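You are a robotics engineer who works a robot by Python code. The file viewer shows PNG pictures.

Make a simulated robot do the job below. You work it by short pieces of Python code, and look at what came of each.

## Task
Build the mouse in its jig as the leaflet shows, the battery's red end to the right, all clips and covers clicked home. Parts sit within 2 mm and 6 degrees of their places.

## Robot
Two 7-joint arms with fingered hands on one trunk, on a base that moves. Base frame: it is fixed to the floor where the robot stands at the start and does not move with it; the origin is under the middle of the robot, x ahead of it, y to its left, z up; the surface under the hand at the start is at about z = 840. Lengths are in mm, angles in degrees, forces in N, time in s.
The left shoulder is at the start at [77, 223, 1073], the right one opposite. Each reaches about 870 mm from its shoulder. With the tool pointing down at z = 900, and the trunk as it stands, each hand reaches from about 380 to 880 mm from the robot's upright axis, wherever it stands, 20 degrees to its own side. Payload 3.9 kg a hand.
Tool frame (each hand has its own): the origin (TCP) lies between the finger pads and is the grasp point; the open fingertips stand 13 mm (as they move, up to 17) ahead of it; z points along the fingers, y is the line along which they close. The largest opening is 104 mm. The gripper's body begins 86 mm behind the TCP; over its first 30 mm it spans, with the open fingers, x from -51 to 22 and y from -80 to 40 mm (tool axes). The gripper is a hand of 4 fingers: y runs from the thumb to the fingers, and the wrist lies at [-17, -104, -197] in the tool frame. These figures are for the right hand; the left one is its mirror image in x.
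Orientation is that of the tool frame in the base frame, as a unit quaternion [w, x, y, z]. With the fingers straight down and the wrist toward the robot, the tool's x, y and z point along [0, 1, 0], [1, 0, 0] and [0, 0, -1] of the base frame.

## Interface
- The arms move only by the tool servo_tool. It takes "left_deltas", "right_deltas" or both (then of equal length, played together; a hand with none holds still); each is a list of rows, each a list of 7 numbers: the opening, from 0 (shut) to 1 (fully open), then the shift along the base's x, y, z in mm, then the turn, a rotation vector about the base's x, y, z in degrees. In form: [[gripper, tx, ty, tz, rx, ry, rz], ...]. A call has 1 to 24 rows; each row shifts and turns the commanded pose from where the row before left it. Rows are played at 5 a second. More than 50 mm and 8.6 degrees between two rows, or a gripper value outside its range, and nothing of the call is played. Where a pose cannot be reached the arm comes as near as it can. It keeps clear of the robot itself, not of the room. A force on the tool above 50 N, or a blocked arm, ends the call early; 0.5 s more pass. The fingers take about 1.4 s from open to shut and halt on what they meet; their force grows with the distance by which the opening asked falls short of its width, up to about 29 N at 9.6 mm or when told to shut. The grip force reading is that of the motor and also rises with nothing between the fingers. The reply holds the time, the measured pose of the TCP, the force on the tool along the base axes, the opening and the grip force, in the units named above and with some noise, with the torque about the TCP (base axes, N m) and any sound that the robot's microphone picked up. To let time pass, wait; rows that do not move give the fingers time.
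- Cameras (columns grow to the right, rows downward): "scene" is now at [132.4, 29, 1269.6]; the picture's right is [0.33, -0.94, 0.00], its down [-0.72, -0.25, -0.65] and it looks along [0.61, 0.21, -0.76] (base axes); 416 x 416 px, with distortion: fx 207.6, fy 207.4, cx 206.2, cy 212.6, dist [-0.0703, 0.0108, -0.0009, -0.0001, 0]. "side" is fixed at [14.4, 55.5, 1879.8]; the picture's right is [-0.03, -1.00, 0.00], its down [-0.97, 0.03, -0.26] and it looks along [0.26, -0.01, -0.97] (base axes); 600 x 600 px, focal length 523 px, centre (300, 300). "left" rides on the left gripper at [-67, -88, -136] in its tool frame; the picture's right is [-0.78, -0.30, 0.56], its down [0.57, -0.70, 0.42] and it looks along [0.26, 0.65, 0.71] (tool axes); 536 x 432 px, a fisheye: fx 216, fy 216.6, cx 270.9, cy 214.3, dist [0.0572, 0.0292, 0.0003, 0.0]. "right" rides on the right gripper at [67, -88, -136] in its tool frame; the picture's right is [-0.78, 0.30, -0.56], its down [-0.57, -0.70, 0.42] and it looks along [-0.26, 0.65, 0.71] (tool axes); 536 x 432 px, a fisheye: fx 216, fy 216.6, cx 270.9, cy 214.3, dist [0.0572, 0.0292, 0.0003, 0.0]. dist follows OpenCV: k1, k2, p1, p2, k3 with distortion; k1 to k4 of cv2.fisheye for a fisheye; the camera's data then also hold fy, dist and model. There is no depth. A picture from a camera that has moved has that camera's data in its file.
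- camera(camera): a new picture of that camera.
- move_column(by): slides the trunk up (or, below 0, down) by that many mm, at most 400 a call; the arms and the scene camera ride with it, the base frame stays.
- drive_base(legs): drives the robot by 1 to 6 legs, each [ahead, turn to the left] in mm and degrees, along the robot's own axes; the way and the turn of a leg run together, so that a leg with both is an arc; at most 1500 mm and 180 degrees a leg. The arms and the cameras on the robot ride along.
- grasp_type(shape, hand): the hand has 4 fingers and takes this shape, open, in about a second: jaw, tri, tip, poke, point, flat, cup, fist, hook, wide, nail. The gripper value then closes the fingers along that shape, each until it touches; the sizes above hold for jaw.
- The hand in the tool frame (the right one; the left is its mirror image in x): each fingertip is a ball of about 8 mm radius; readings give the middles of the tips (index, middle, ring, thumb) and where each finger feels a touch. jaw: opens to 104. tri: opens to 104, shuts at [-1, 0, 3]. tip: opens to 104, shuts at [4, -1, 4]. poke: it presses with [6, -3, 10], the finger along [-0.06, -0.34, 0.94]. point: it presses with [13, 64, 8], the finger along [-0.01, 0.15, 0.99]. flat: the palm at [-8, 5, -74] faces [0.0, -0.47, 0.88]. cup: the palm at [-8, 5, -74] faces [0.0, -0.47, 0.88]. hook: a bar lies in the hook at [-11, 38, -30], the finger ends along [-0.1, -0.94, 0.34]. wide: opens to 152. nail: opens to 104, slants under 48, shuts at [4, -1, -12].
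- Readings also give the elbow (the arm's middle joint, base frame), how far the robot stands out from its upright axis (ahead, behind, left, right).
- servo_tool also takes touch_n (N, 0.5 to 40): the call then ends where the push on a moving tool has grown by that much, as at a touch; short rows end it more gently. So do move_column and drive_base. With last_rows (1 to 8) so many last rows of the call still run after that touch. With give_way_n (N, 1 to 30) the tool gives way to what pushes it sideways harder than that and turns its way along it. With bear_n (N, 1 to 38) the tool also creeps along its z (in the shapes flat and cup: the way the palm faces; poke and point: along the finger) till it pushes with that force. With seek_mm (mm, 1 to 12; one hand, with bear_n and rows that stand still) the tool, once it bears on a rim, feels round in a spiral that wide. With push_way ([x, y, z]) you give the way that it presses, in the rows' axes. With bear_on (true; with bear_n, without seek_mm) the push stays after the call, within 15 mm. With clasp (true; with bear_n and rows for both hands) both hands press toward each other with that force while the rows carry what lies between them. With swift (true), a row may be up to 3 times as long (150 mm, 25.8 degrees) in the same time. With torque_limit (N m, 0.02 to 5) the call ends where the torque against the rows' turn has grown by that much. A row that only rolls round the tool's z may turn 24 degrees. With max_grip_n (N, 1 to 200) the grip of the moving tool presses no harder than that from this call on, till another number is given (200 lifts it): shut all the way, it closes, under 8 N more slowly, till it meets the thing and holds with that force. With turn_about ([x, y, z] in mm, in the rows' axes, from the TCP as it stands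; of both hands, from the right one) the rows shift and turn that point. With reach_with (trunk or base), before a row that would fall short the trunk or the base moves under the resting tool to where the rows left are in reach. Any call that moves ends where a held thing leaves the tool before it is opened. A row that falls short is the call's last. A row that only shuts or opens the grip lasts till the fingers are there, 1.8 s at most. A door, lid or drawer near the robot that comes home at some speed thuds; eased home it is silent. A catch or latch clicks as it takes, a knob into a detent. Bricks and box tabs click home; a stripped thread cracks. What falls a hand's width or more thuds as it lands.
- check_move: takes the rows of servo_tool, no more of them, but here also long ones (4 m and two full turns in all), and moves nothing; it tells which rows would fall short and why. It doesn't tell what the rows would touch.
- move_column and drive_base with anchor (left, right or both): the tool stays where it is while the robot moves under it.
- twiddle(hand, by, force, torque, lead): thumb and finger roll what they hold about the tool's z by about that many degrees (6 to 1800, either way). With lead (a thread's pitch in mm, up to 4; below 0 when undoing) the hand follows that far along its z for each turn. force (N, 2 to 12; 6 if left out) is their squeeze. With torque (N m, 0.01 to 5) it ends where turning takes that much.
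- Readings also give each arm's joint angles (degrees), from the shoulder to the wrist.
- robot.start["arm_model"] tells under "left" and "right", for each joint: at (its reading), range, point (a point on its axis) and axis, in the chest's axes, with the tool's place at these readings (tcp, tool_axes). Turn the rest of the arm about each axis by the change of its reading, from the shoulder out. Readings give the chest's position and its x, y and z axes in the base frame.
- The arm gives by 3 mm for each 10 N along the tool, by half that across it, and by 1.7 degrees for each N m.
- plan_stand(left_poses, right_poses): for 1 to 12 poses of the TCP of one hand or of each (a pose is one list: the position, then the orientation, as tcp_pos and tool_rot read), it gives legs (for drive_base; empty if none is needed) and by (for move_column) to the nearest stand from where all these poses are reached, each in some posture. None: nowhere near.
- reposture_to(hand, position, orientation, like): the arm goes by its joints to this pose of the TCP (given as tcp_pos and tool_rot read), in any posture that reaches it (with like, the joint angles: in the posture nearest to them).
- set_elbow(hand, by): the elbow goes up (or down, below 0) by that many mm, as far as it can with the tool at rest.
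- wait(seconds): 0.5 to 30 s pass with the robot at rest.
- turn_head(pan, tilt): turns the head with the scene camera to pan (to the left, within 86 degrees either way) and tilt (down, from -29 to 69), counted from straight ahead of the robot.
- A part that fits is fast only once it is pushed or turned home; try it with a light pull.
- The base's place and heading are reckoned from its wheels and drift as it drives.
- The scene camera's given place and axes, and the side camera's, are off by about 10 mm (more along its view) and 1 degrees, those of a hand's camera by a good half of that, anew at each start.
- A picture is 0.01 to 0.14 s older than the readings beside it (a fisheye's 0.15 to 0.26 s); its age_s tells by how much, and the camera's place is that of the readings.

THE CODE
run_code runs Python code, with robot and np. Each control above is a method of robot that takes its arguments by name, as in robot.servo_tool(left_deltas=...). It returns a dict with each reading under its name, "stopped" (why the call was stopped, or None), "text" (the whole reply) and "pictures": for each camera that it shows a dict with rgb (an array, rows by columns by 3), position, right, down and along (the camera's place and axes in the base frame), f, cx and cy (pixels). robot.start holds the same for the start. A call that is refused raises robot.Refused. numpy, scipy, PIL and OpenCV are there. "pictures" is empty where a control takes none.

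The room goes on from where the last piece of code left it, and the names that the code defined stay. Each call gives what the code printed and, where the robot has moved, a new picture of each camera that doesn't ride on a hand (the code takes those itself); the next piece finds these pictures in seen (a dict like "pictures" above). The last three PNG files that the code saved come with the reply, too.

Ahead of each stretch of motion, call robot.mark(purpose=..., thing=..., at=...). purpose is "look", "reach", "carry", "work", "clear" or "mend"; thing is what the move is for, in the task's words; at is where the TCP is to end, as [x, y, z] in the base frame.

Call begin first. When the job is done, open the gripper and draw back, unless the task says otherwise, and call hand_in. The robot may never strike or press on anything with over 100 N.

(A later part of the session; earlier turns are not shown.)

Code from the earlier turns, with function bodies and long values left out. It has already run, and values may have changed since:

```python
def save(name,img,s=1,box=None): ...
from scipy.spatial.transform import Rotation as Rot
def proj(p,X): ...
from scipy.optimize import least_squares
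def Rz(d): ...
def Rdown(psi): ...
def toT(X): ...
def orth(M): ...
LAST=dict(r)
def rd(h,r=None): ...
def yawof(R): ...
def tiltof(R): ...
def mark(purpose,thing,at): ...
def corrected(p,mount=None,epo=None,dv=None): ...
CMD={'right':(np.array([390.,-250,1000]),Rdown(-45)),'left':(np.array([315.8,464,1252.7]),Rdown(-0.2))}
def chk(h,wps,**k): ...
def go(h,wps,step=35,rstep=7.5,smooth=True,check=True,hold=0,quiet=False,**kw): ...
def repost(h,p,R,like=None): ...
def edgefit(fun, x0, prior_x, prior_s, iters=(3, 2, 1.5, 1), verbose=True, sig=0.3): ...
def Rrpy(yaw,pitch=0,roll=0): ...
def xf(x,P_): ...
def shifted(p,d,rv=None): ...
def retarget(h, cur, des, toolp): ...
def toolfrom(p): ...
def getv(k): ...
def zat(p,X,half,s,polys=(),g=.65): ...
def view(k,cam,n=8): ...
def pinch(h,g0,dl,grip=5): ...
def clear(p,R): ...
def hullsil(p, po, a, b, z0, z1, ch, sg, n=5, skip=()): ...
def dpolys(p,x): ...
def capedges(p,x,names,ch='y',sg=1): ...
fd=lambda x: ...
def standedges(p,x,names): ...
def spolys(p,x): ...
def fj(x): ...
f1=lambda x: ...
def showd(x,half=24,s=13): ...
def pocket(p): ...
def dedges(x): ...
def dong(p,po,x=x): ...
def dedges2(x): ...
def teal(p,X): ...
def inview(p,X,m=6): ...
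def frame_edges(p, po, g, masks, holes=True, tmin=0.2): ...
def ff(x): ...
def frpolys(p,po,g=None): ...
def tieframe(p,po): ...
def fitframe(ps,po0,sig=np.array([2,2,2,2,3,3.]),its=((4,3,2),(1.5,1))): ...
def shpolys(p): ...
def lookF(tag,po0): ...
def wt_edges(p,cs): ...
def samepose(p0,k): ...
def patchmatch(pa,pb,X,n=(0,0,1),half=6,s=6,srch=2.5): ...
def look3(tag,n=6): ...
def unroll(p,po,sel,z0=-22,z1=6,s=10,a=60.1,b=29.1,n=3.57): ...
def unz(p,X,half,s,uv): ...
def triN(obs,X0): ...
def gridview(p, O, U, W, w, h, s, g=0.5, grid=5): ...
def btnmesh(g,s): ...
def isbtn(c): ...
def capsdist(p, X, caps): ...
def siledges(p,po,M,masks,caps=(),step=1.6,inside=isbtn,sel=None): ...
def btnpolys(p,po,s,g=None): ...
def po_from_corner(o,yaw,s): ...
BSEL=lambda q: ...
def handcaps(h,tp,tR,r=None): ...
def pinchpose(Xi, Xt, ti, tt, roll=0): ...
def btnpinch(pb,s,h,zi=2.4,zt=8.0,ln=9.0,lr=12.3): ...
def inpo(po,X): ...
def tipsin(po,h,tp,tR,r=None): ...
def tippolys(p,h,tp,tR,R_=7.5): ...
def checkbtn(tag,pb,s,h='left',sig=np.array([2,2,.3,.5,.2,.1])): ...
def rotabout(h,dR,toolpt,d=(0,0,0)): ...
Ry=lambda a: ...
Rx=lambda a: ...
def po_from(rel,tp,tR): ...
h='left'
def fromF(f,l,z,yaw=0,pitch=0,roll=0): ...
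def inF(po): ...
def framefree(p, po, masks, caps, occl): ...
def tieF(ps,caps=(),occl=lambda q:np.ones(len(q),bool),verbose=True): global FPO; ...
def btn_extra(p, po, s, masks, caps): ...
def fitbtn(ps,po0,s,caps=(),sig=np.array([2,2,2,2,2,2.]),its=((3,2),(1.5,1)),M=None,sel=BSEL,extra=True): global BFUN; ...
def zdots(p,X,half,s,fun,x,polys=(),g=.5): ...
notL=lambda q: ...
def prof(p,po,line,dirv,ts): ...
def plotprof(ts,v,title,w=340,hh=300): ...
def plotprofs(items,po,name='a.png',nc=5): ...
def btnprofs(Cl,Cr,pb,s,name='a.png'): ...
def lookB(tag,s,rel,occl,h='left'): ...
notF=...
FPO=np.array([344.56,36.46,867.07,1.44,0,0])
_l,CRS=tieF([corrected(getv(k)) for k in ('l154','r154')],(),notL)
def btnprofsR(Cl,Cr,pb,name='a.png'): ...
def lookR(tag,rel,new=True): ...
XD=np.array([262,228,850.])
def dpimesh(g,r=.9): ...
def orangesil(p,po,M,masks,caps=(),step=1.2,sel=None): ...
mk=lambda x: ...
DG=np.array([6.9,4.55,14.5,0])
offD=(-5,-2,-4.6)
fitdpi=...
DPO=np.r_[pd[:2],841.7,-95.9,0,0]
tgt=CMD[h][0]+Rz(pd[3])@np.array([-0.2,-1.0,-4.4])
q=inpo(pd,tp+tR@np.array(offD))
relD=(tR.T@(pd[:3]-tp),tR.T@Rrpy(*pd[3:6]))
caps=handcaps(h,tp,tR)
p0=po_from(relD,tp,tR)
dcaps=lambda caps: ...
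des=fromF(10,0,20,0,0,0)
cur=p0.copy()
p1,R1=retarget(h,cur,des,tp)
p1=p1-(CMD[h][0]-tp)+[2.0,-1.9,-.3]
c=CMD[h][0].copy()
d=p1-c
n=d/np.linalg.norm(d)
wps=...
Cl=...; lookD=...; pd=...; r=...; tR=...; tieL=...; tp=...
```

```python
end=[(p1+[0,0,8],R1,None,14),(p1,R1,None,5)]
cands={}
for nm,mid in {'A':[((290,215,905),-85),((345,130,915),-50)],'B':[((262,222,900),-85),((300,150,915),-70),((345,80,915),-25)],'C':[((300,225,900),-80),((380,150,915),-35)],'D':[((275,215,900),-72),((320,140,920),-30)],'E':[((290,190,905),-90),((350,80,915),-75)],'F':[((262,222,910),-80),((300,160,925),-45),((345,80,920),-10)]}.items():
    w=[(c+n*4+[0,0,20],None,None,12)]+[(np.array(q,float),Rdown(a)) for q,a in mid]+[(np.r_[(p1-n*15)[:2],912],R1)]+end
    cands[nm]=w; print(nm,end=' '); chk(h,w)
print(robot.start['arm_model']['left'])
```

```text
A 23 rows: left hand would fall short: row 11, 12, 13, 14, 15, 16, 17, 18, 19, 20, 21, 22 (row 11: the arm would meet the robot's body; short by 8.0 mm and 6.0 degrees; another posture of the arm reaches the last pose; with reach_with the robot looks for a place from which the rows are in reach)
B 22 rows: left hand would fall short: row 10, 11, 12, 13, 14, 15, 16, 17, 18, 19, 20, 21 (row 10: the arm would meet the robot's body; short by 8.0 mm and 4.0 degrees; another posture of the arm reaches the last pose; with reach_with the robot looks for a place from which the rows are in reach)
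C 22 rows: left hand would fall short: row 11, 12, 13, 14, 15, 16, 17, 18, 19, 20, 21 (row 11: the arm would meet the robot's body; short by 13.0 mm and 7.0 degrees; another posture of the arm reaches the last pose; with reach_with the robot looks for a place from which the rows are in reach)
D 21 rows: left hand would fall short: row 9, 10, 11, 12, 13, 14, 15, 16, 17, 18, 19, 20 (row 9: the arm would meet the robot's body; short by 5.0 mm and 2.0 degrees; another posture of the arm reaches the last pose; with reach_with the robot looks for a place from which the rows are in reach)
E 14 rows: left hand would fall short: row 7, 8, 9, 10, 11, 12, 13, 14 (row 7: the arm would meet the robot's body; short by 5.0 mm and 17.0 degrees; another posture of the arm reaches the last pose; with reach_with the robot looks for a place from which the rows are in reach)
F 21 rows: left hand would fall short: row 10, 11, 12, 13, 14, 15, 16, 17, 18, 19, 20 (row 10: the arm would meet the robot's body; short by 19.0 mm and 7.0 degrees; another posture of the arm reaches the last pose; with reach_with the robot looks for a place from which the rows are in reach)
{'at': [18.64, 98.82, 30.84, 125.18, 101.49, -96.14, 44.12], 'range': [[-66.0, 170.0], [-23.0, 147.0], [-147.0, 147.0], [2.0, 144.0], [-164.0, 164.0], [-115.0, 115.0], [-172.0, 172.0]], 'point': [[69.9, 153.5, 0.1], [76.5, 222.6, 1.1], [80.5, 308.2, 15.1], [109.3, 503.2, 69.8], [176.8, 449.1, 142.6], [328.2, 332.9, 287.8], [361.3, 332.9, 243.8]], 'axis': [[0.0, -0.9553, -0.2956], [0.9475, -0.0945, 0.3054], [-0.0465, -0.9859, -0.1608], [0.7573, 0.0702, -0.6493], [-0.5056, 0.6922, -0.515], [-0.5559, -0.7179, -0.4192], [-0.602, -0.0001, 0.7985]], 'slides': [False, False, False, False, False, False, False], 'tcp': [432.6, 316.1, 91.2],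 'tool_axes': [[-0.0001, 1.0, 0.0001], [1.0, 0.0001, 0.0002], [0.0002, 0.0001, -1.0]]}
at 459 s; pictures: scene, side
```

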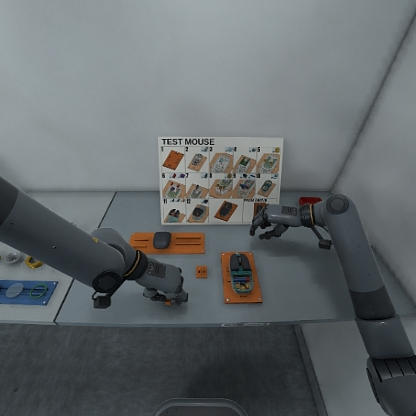

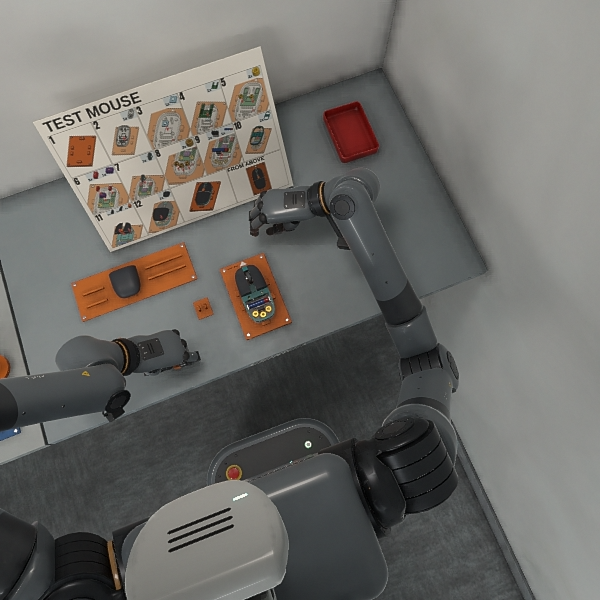

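```python
def fk(h,q,r=None):
    r=LAST if r is None else r; m=robot.start['arm_model'][h]; P_=np.array(m['point'],float); A=np.array(m['axis'],float); R=np.eye(3); t=np.zeros(3); pts=[]
    for i in range(7):
        pts.append(R@P_[i]+t); Ri=Rot.from_rotvec(np.radians(q[i]-m['at'][i])*A[i]/np.linalg.norm(A[i])).as_matrix(); t=t+R@(P_[i]-Ri@P_[i]); R=R@Ri
    ax=[k for k in r if k.startswith('chest')]; C=np.array(r['chest axes'],float).T if 'chest axes' in r else None
    W=lambda x:toT(np.array(r['chest position'])+C@x)
    Rt=np.c_[[toT(C@R@np.array(a)) for a in m['tool_axes']]].T
    return W(R@np.array(m['tcp'])+t),Rt,[W(x) for x in pts]
print([k for k in LAST if k.startswith('chest')])
q0=np.array(LAST['left_joint angles']); pq,Rq,_=fk('left',q0); print(pq,yawof(Rq),rd(h)[0])
def ik(h,p,R,q,w=.05):
    f=lambda x:np.r_[fk(h,x)[0]-p,np.degrees(Rot.from_matrix(fk(h,x)[1]@R.T).as_rotvec())*2,(x-q)*w]
    return least_squares(f,q).x
qa=ik(h,c+[4,-6,50],CMD[h][1],q0); qb=ik(h,p1+[-6,10,30],R1,np.array([112,22,-112,113,62,-66,131.])); print(np.round(qa),np.round(qb))
for t in np.linspace(0,1,11):
    p_,R_,pts=fk(h,qa+(qb-qa)*t); print(np.round(p_),round(yawof(R_)),tiltof(R_),np.round(pts[3]),clear(p_,R_))
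```

```text
['chest position', 'chest axes']
[263.09894287 226.1815397  855.42344683] -85.54407131300101 [263.73924922 226.66896219 855.9       ]
[ 124.   68. -134.  140.  119.  -11.  -29.] [ 116.   25. -109.  117.   69.  -72.  132.]
[271. 218. 907.] -85 [0.04 0.02] [ 145.  535. 1350.] (258, 5, 425, 17, np.float64(69.5), 0)
[268. 217. 902.] -80 [-6.79  6.27] [ 159.  518. 1352.] (252, 5, 414, 17, np.float64(62.4), 1)
[269. 214. 899.] -74 [-12.27  11.98] [ 173.  500. 1352.] (241, 6, 405, 17, np.float64(55.5), 1)
[273. 208. 897.] -65 [-16.42  16.48] [ 185.  481. 1351.] (228, 6, 395, 7, np.float64(49.8), 1)
[281. 198. 896.] -55 [-19.22  19.33] [ 197.  461. 1349.] (217, 6, 383, 7, np.float64(45.6), 1)
[291. 184. 896.] -42 [-20.59  20.34] [ 207.  441. 1345.] (207, 6, 371, 7, np.float64(43.6), 1)
[303. 165. 897.] -29 [-20.32  19.52] [ 215.  421. 1341.] (201, 6, 362, 7, np.float64(44.4), 1)
[316. 142. 899.] -17 [-18.21  17.02] [ 223.  400. 1335.] (196, 2, 356, 7, np.float64(48.9), 1)
[329. 114. 904.] -7 [-14.12  12.99] [ 229.  380. 1328.] (186, 2, 355, 7, np.float64(57.4), 1)
[342.  83. 912.] 3 [-8.1   7.57] [ 233.  359. 1320.] (183, 2, 351, 2, np.float64(70.5), 1)
[352.  49. 925.] 12 [-0.42  0.89] [ 236.  338. 1311.] (187, 2, 343, 2, np.float64(87.7), 0)
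at 459 s; pictures: none, as the robot has not moved
```

```python
mark('carry','DPI button',p1)
w=[(c+[1,-1,20],None,None,12),(c+[6,-8,52],None,None,20)]
if chk(h,w):
    r=go(h,w)
    r=repost(h,p1+[-4,7,30],R1,like=qb); print(r['left_fingertips'][::3])
    if not r['stopped'] and r['left_width']>7:
        r=go(h,[(p1+[0,0,10],R1,None,12),(p1,R1,None,5)],hold=3); print(r['left_fingertips'][::3])
def tieL(tag,occl=notF,n=8,new=True):
    ps=look3(tag,n) if new else [corrected(getv(c+tag)) for c in 'lr']; tp,tR=toolfrom(ps[0]); caps=handcaps(h,tp,tR); Cr=samepose(CRS,'r'+tag)
    x0=np.r_[FPO[[0,1,3]],np.zeros(3)]; ms=[{},{}]; mk=lambda x:np.r_[x[:2],FPO[2],x[2],0,0]
    x=edgefit(lambda x:framefree(shifted(ps[0],x[3:]),mk(x),ms[0],caps,occl)+framefree(Cr,mk(x),ms[1],caps,occl),x0,x0,np.array([.15,.15,.15,.6,.6,.35]),iters=(2,1.2,1),verbose=False)
    print('frame moved',np.round(x[:3]-x0[:3],2),'left cam',np.round(x[3:],2)); return shifted(ps[0],x[3:]),Cr
def lookD(tag,sel=None,new=True):
    Cl,Cr=tieL(tag,new=new); tp,tR=toolfrom(Cl); caps=handcaps(h,tp,tR); p0=po_from(relD,tp,tR); print('by the hand',inF(p0))
    pd=fitdpi([Cl,Cr],p0,dcaps(caps),sig=np.array([1,1,1,3,3,3]),sel=sel); print('seen',inF(pd)); X=xf(pd,np.array([0,0,6.]))
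    save('a.png',np.hstack([zdots(Cl,X,35,12,DFUN,pd,btnpolys(Cl,fromF(.15,-.4,1.2,0,-1,0),1)+btnpolys(Cl,fromF(.15,.4,1.2,0,-1,0),-1),g=.55),zdots(Cr,X,35,12,DFUN,pd,g=.55)]))
    return Cl,Cr,pd,tp,tR
Cl,Cr,pd,tp,tR=lookD('170')
```

```text
5 rows: every row is in reach
left t=460.1 p=[269.9 217.7 907.5] cam-p=[271.1 217.1 909.1] yaw -85.5 tilt [0.4  0.17] F=[ 0.8 -0.5 -0.6] M=[ 0.02 -0.05  0.01] w=8.3 gf=4.6 q [ 123   71 -133  141  114  -13  -24] elb [ 140  544 1341] chest z 1162.2
  >> left_touch: [[-5.2, 4.5, -5.7], -, -, [-3.2, -9.2, -5.6]]
  >> left joints allow a turn about the tool's z of: [190.0, 0.0]
   cmd [272.6 215.6 908.6] out [474.0, 429.0]
Traceback (most recent call last):
  File "code312", line 5, in <module>
    r=repost(h,p1+[-4,7,30],R1,like=qb); print(r['left_fingertips'][::3])
  File "code31", line 5, in repost
    r=robot.reposture_to(hand=h,position=[float(x) for x in toB(p)],orientation=[float(x) for x in R2q(RT@R)],**kw)
Refused: it found no way there; nothing moved
at 460 s; pictures: scene, side
```

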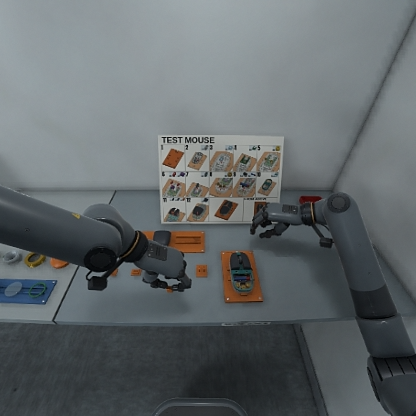

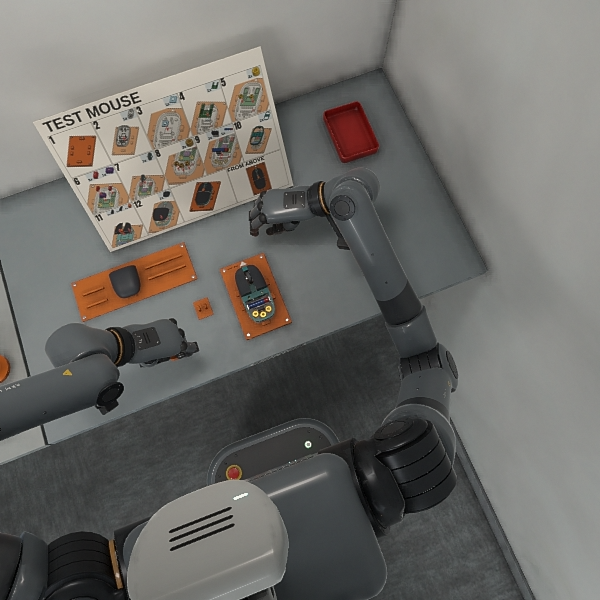

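```python
cands={}
for nm,mid in {'A':[((345,130,915),-50)],'B':[((300,150,915),-70),((345,80,915),-25)],'C':[((300,225,910),-80),((380,150,915),-35)],'D':[((320,140,920),-30)],'E':[((272,216,910),-60),((310,170,915),-10)],'F':[((300,160,925),-45),((345,80,920),-10)],'G':[((340,230,910),-70),((400,200,915),-10)],'H':[((330,110,915),-25)],'I':[((380,230,910),-85),((420,170,915),-10)]}.items():
    w=[(np.array(q,float),Rdown(a)) for q,a in mid]+[(np.r_[(p1-n*15)[:2],912],R1)]+end
    cands[nm]=w; print(nm,end=' '); chk(h,w)
```

```text
A 19 rows: every row is in reach
B 19 rows: every row is in reach
C 19 rows: every row is in reach
D 19 rows: every row is in reach
E 20 rows: every row is in reach
F 19 rows: every row is in reach
G 21 rows: every row is in reach
H 19 rows: every row is in reach
I 23 rows: every row is in reach
at 460 s; pictures: scene, side
```

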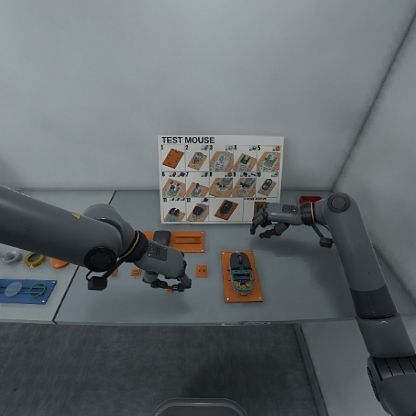

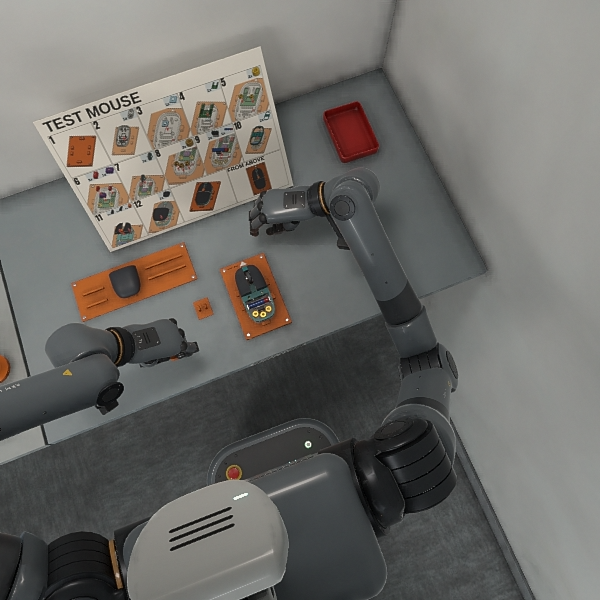

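```python
mark('carry','DPI button',p1); r=go(h,cands['H'],hold=3); print(r['left_fingertips'][::3])
def tieL(tag,occl=notF,n=8,new=True):
    ps=look3(tag,n) if new else [corrected(getv(c+tag)) for c in 'lr']; tp,tR=toolfrom(ps[0]); caps=handcaps(h,tp,tR)
    ms=[{},{}]; x0=np.zeros(6)
    x=edgefit(lambda x:framefree(shifted(ps[0],x[:3]),FPO,ms[0],caps,occl)+framefree(shifted(ps[1],x[3:]),FPO,ms[1],caps,occl),x0,x0,np.array([.6,.6,.35,.4,.4,.3]),iters=(2,1.2,1),verbose=False)
    print('cams',np.round(x,2)); return shifted(ps[0],x[:3]),shifted(ps[1],x[3:])
def lookD(tag,sel=None,new=True):
    Cl,Cr=tieL(tag,new=new); tp,tR=toolfrom(Cl); caps=handcaps(h,tp,tR); p0=po_from(relD,tp,tR); print('by the hand',inF(p0))
    pd=fitdpi([Cl,Cr],p0,dcaps(caps),sig=np.array([1,1,1,3,3,3]),sel=sel); print('seen',inF(pd)); X=xf(pd,np.array([0,0,6.]))
    save('a.png',np.hstack([zdots(Cl,X,35,12,DFUN,pd,btnpolys(Cl,fromF(.15,-.4,1.2,0,-1,0),1)+btnpolys(Cl,fromF(.15,.4,1.2,0,-1,0),-1),g=.55),zdots(Cr,X,35,12,DFUN,pd,g=.55)]))
    return Cl,Cr,pd,tp,tR
Cl,Cr,pd,tp,tR=lookD('170')
```

```text
left t=465.2 p=[355.5  40.8 893.6] cam-p=[355.7  39.5 895. ] yaw 11.7 tilt [-0.4   0.88] F=[-0.1  0.3 -0.3] M=[ 0.01 -0.    0.04] w=7.3 gf=5.1 q [ 90  24 -94 112  52 -90 123] elb [ 263  374 1182] chest z 1162.3
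  >> left_mean force: [0.2, 0.07, 0.12]
  >> left_touch: [[-3.5, 5.1, -5.1], -, -, [-3.8, -8.8, -4.5]]
  >> right_mean force: [0.34, -0.19, 0.2]
  >> left joints allow a turn about the tool's z of: [80.0, -60.0]
   cmd [358.2  39.  894.9] out [300.0, 429.0]
[[-8.4, 9.3, -10.6], [0.1, -13.6, -13.7]]
l170 dv [ 0.42  0.9   0.08 -0.02  0.06 -0.07] 49 ['sFR', 'sNL', 'sNR']
r170 dv [ 0.14  1.3  -0.25 -0.07  0.08  0.02] 23 ['sFR', 'sNR', 'tNR']
cams [-0.19  0.01  0.23  0.09  0.02 -0.06]
by the hand [ 9.71 -0.73 20.04 -0.09  0.11  0.07]
x [354.57  36.58 885.19   1.81  -0.53   0.64] 
sd [0.18 0.24 0.22 1.54 1.08 1.91]
edges [(23, 23, 0.13), (31, 31, 0.11)]
seen [10.01 -0.12 18.12  0.34 -0.53  0.64]
at 465 s; pictures: scene, side, a.png
```

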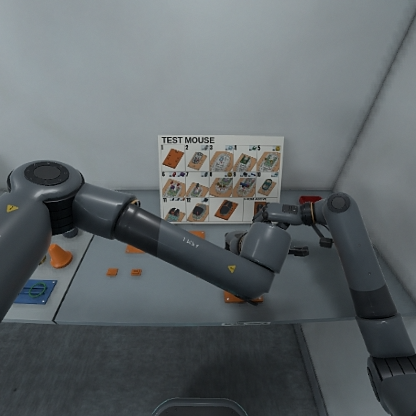

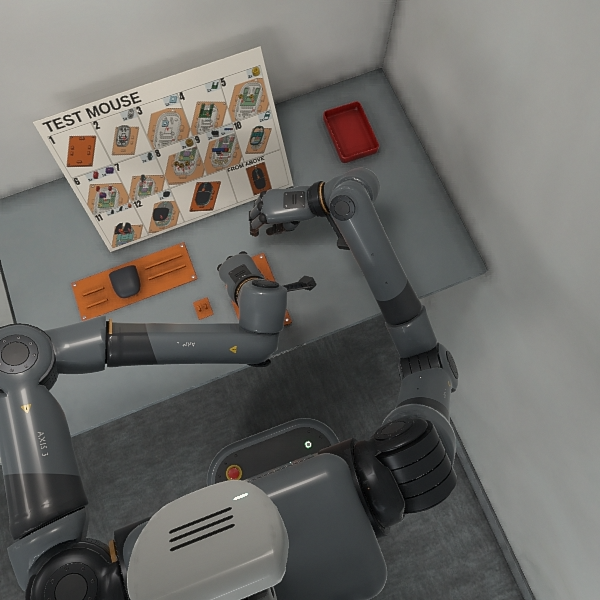

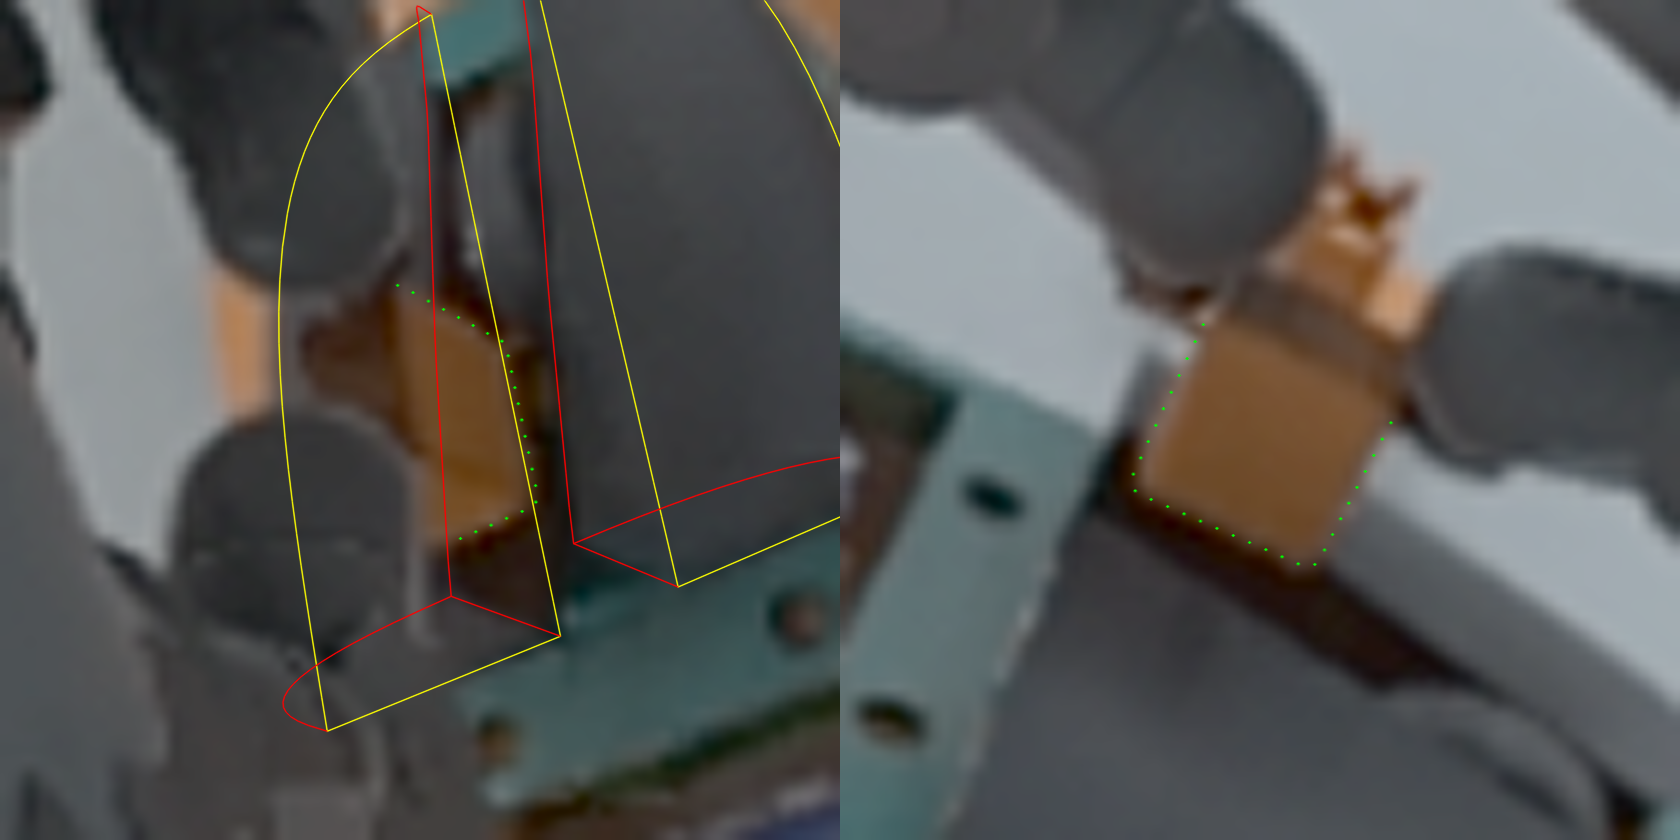

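```python
relD=(tR.T@(pd[:3]-tp),tR.T@Rrpy(*pd[3:6]))
tgt=CMD[h][0]+[-0.1,0,-12.5]; z0=rd(h)[0][2]
mark('carry','DPI button',tgt)
r=go(h,[(tgt,None,None,2.1)],smooth=False,touch_n=2,hold=2); print(r['left_fingertips'][::3],'sank',rd(h)[0][2]-z0)
Cl,Cr=tieL('171'); tp,tR=toolfrom(Cl); p0=po_from(relD,tp,tR); print(inF(p0))
def dpiprofs(Cl,Cr,po,name='b.png'):
    L=np.linspace; a,b,hh=DG[:3]
    items=[('R rear (f)',Cr,np.c_[np.full(8,-a),np.full(8,-b+.5),L(hh-4.5,hh-1.5,8)],(1,0,0)),('R front (f)',Cr,np.c_[np.full(8,a),np.full(8,-b+.5),L(hh-5.5,hh-2,8)],(1,0,0)),('R top edge (z)',Cr,np.c_[L(-4,4,10),np.full(10,-b),np.full(10,hh)],(0,0,1)),('L top edge (l)',Cl,np.c_[L(-1,5,10),np.full(10,-b),np.full(10,hh)],(0,1,0)),('L top far (l)',Cl,np.c_[L(1,5,10),np.full(10,b),np.full(10,hh)],(0,1,0))]
    plotprofs(items,po,name)
dpiprofs(Cl,Cr,p0); X=xf(p0,np.array([0,0,9.])); dp=lambda p,po:[(proj(p,xf(po,np.array(w))),(0,255,0)) for w in ([[sx*DG[0],sy*DG[1],z] for sx,sy in ((1,1),(-1,1),(-1,-1),(1,-1),(1,1))] for z in (0,DG[2]))]
save('a.png',np.hstack([zat(Cl,X,35,12,g=.5),zat(Cr,X,35,12,g=.5)])); save('c.png',np.hstack([zat(Cl,X,35,12,dp(Cl,p0),g=.5),zat(Cr,X,35,12,dp(Cr,p0),g=.5)]))
```

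```text
left t=466.4 p=[356.4  39.8 891.2] cam-p=[356.8  40.3 892. ] yaw 11.8 tilt [-0.36  0.9 ] F=[ 0.3 -0.   0.4] M=[ 0.01 -0.01  0.  ] w=7.1 gf=5.5 q [ 90  24 -94 112  52 -90 123] elb [ 263  372 1177] chest z 1162.2
  >> left_touch: [[-2.7, 5.3, -5.1], -, -, [-2.4, -7.6, -4.6]]
  >> left joints allow a turn about the tool's z of: [80.0, -60.0]
  >> stopped in row 3 (left hand): the force on the tool changed by as much as was asked; the commanded pose now lies on the row's line, as far along as the tool got
  STOPPED: stopped in row 3 (left hand): the force on the tool changed by as much as was asked; the commanded pose now lies on the row's line, as far along as the tool got
   cmd [356.4  39.8 891.2] out [300.0, 429.0]
[[-8.4, 9.3, -10.6], [-0.9, -13.1, -12.7]] sank -2.3999999999999773
l171 dv [-0.18  0.83  0.21 -0.02  0.1  -0.11] 49 ['sFR', 'sNL', 'sNR']
r171 dv [ 0.27  1.4  -0.3  -0.09  0.09  0.01] 23 ['sFR', 'sNR']
cams [-0.17 -0.07  0.22  0.09  0.   -0.17]
[10.47  0.45 15.15  0.31 -0.53  0.66]
at 466 s; pictures: scene, side, b.png, a.png, c.png
```

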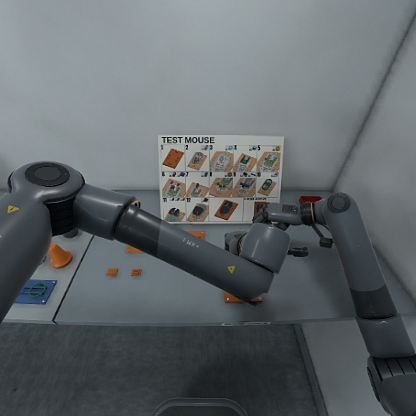

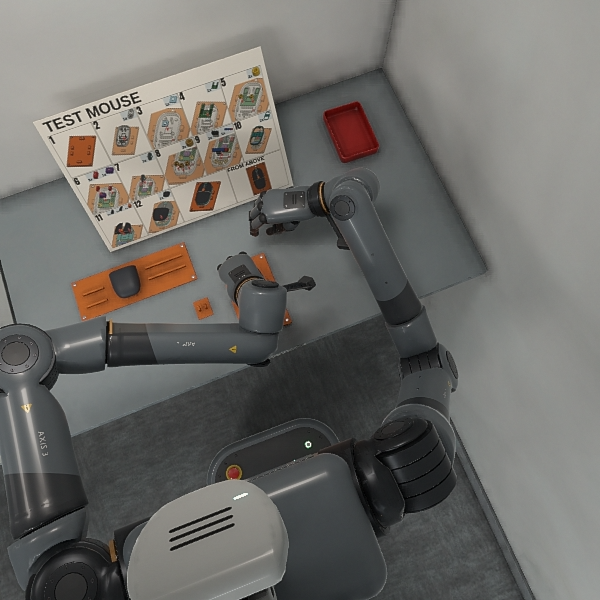

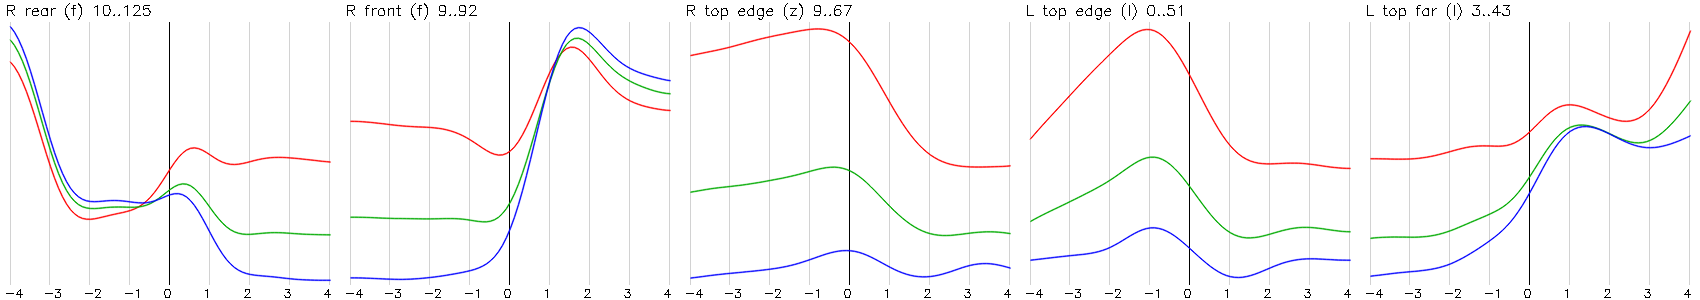

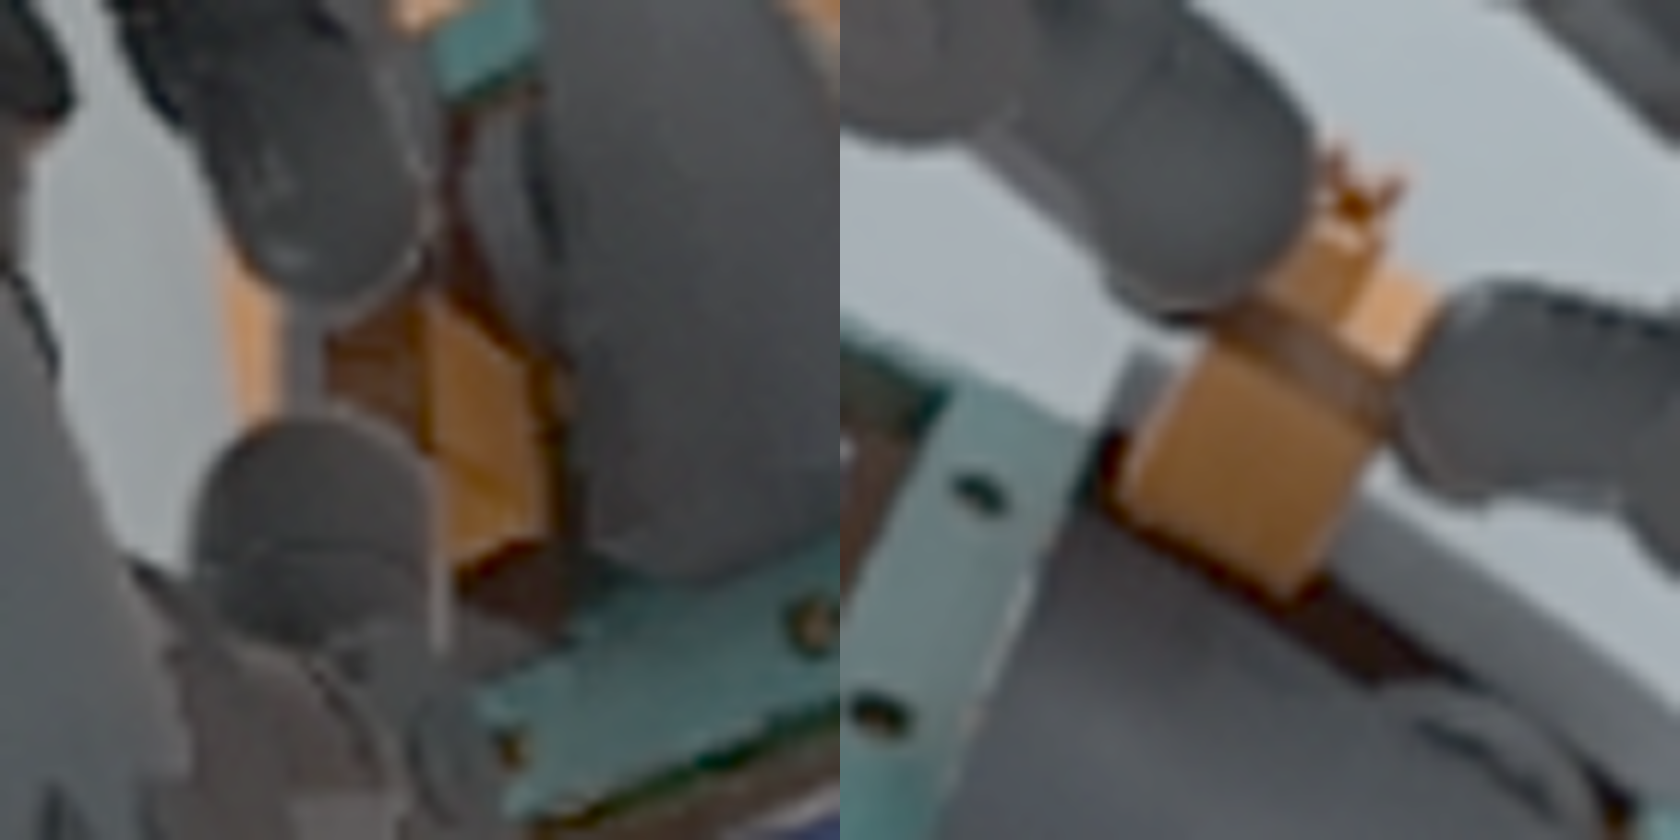

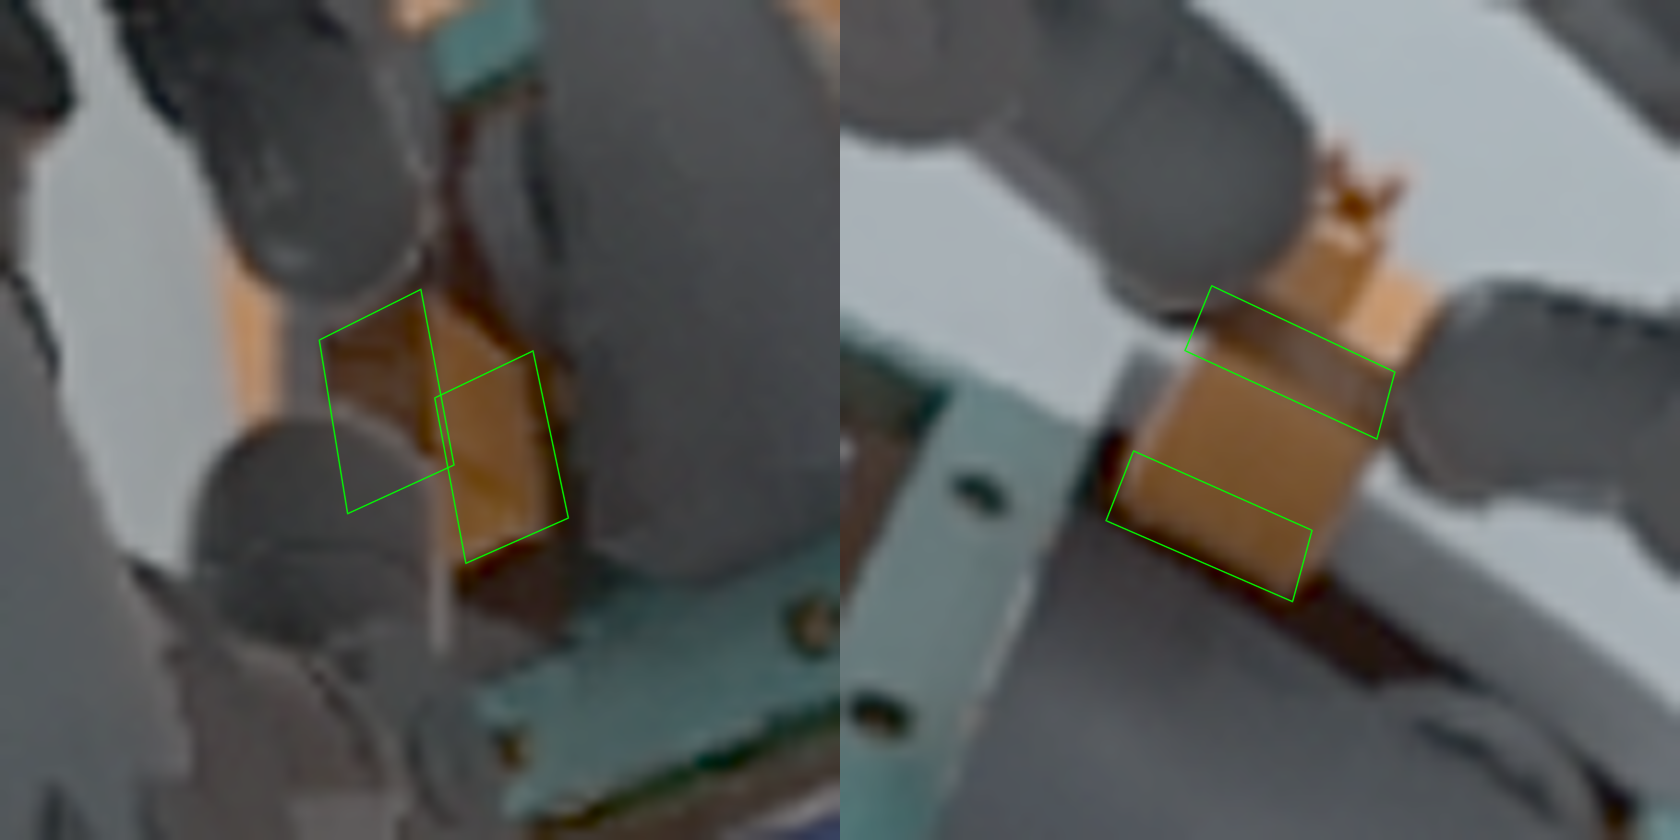

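```python
caps=handcaps(h,tp,tR)
pd=fitdpi([Cl,Cr],p0+[0,.5,.7,0,0,0],dcaps(caps),sig=np.array([1,1,1,4,3,5])); print('seen',inF(pd)); print(np.round(inpo(FPO,xf(pd,np.array([[sx*7,sy*4.5,z] for z in (0,14.5) for sx,sy in ((1,1),(-1,1),(-1,-1),(1,-1))],float))),2))
save('a.png',np.hstack([zdots(Cl,X,35,12,DFUN,pd,dp(Cl,pd),g=.5),zdots(Cr,X,35,12,DFUN,pd,dp(Cr,pd),g=.5)]))
```

```text
x [355.07  38.19 882.3    1.03   2.33   3.9 ] 
sd [0.16 0.24 0.2  1.35 1.31 2.16]
edges [(21, 21, 0.12), (30, 30, 0.13)]
seen [10.56  1.48 15.23 -0.45  2.33  3.9 ]
[[17.6   5.92 15.25]
 [ 3.61  6.02 15.82]
 [ 3.52 -2.95 15.21]
 [17.51 -3.06 14.64]
 [18.18  4.92 29.71]
 [ 4.19  5.03 30.28]
 [ 4.1  -3.95 29.66]
 [18.09 -4.06 29.1 ]]
at 466 s; pictures: a.png
```

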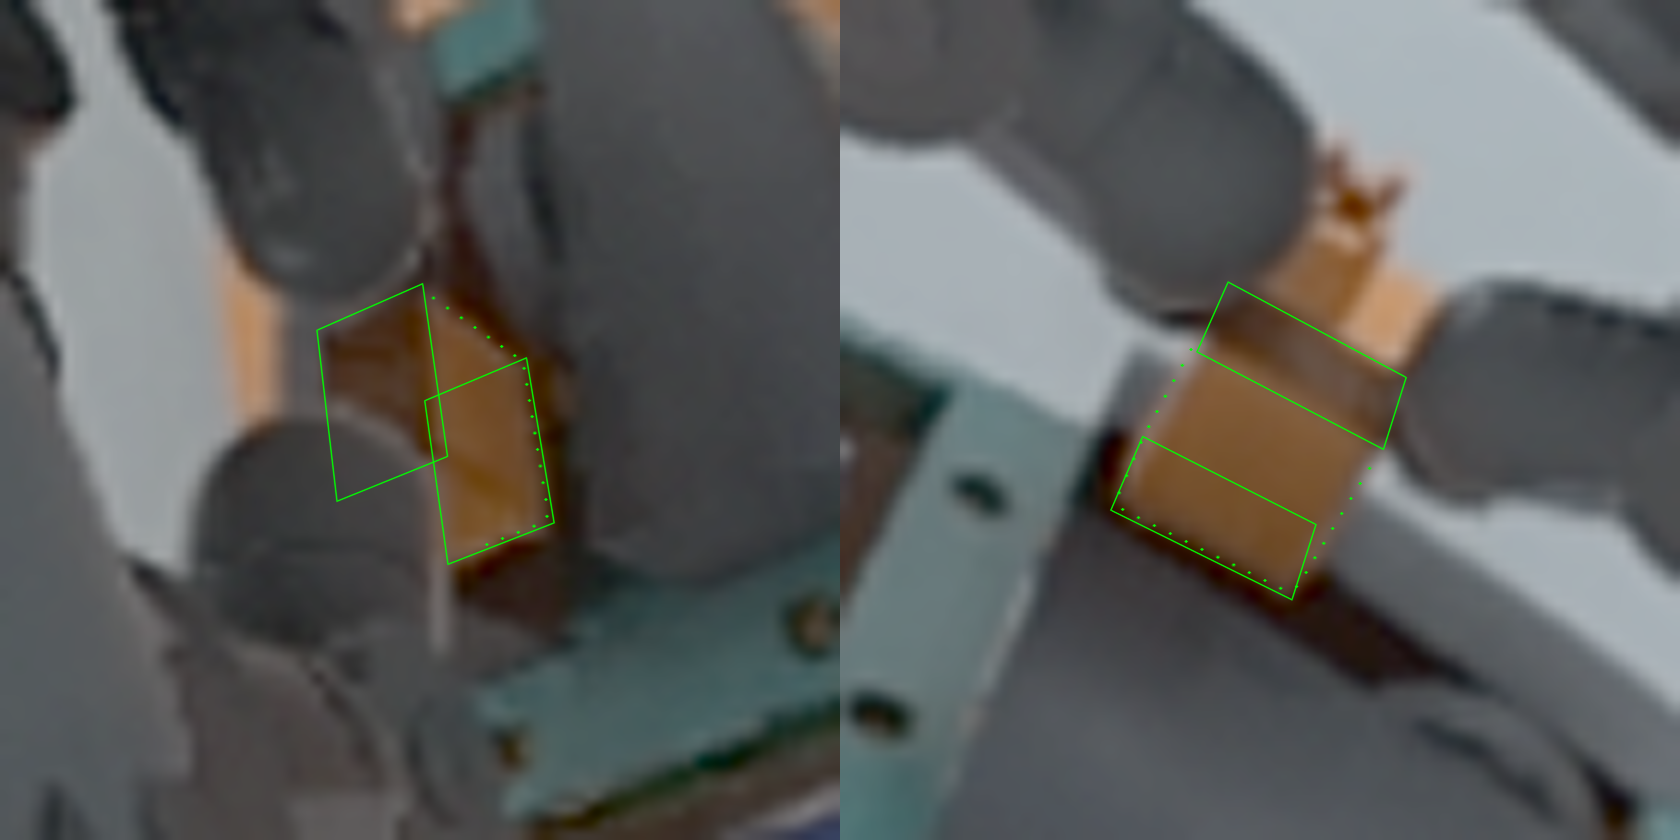

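```python
CMD[h]=(CMD[h][0],R1); relD=(tR.T@(pd[:3]-tp),tR.T@Rrpy(*pd[3:6]))
cur=pd.copy(); cur[4]*=.8; cur[5]*=.75
des=fromF(10,-0.2,15.9,0,0,0); p2,R2=retarget(h,cur,des,tp); print(p2-CMD[h][0]); z0=rd(h)[0][2]
mark('carry','DPI button',p2-[0,0,9])
r=go(h,[((CMD[h][0]+p2)/2+[0,0,.6],orth(R1+R2),None,2),(p2,R2,None,2),(p2,R2,None,2),(p2-[0,0,3],None,None,1.5),(p2-[0,0,9],None,None,2)],smooth=False,touch_n=2,hold=2); print(r['left_fingertips'][::3],'sank',rd(h)[0][2]-z0)
if r['stopped']: CMD[h]=(CMD[h][0],R2)
def lookD2(tag):
    Cl,Cr=tieL(tag); tp,tR=toolfrom(Cl); p0=po_from(relD,tp,tR); print('by the hand',inF(p0)); dpiprofs(Cl,Cr,p0); X=xf(p0,np.array([0,0,11.]))
    save('a.png',np.hstack([zat(Cl,X,35,12,g=.5),zat(Cr,X,35,12,g=.5)])); save('c.png',np.hstack([zat(Cl,X,35,12,dp(Cl,p0),g=.5),zat(Cr,X,35,12,dp(Cr,p0),g=.5)]))
    return Cl,Cr,p0,tp,tR
Cl,Cr,pd,tp,tR=lookD2('172')
```

```text
[-0.87489868 -1.18663622  0.56072214]
left t=468.6 p=[354.   40.  882.7] cam-p=[355.5  38.9 883.8] yaw 12.2 tilt [ 1.36 -1.93] F=[-0.3 -0.8  0. ] M=[ 0.01 -0.01  0.01] w=7.3 gf=5.4 q [ 88  25 -96 113  47 -88 127] elb [ 262  379 1173] chest z 1162.3
  >> left_mean force: [-0.22, 0.16, 0.17]
  >> left_touch: [[-2.9, 6.2, -3.9], -, -, [-0.6, -8.2, -5.6]]
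  >> right_mean force: [-0.23, -0.32, -0.13]
  >> left joints allow a turn about the tool's z of: [200.0, -60.0]
   cmd [355.5  38.6 882.8] out [302.0, 429.0]
[[-8.4, 9.3, -10.6], [-0.9, -14.2, -13.1]] sank -8.5
l172 dv [-0.37  0.81  1.07 -0.02  0.04 -0.17] 51 ['sFR', 'sNL', 'sNR']
r172 dv [ 0.22  1.47 -0.15 -0.08  0.08  0.02] 22 ['sFR', 'sNR']
cams [-0.2   0.03  0.22  0.06 -0.08 -0.09]
by the hand [ 9.55 -0.39  8.08 -0.17  0.62  1.03]
at 469 s; pictures: scene, side, b.png, a.png, c.png
```

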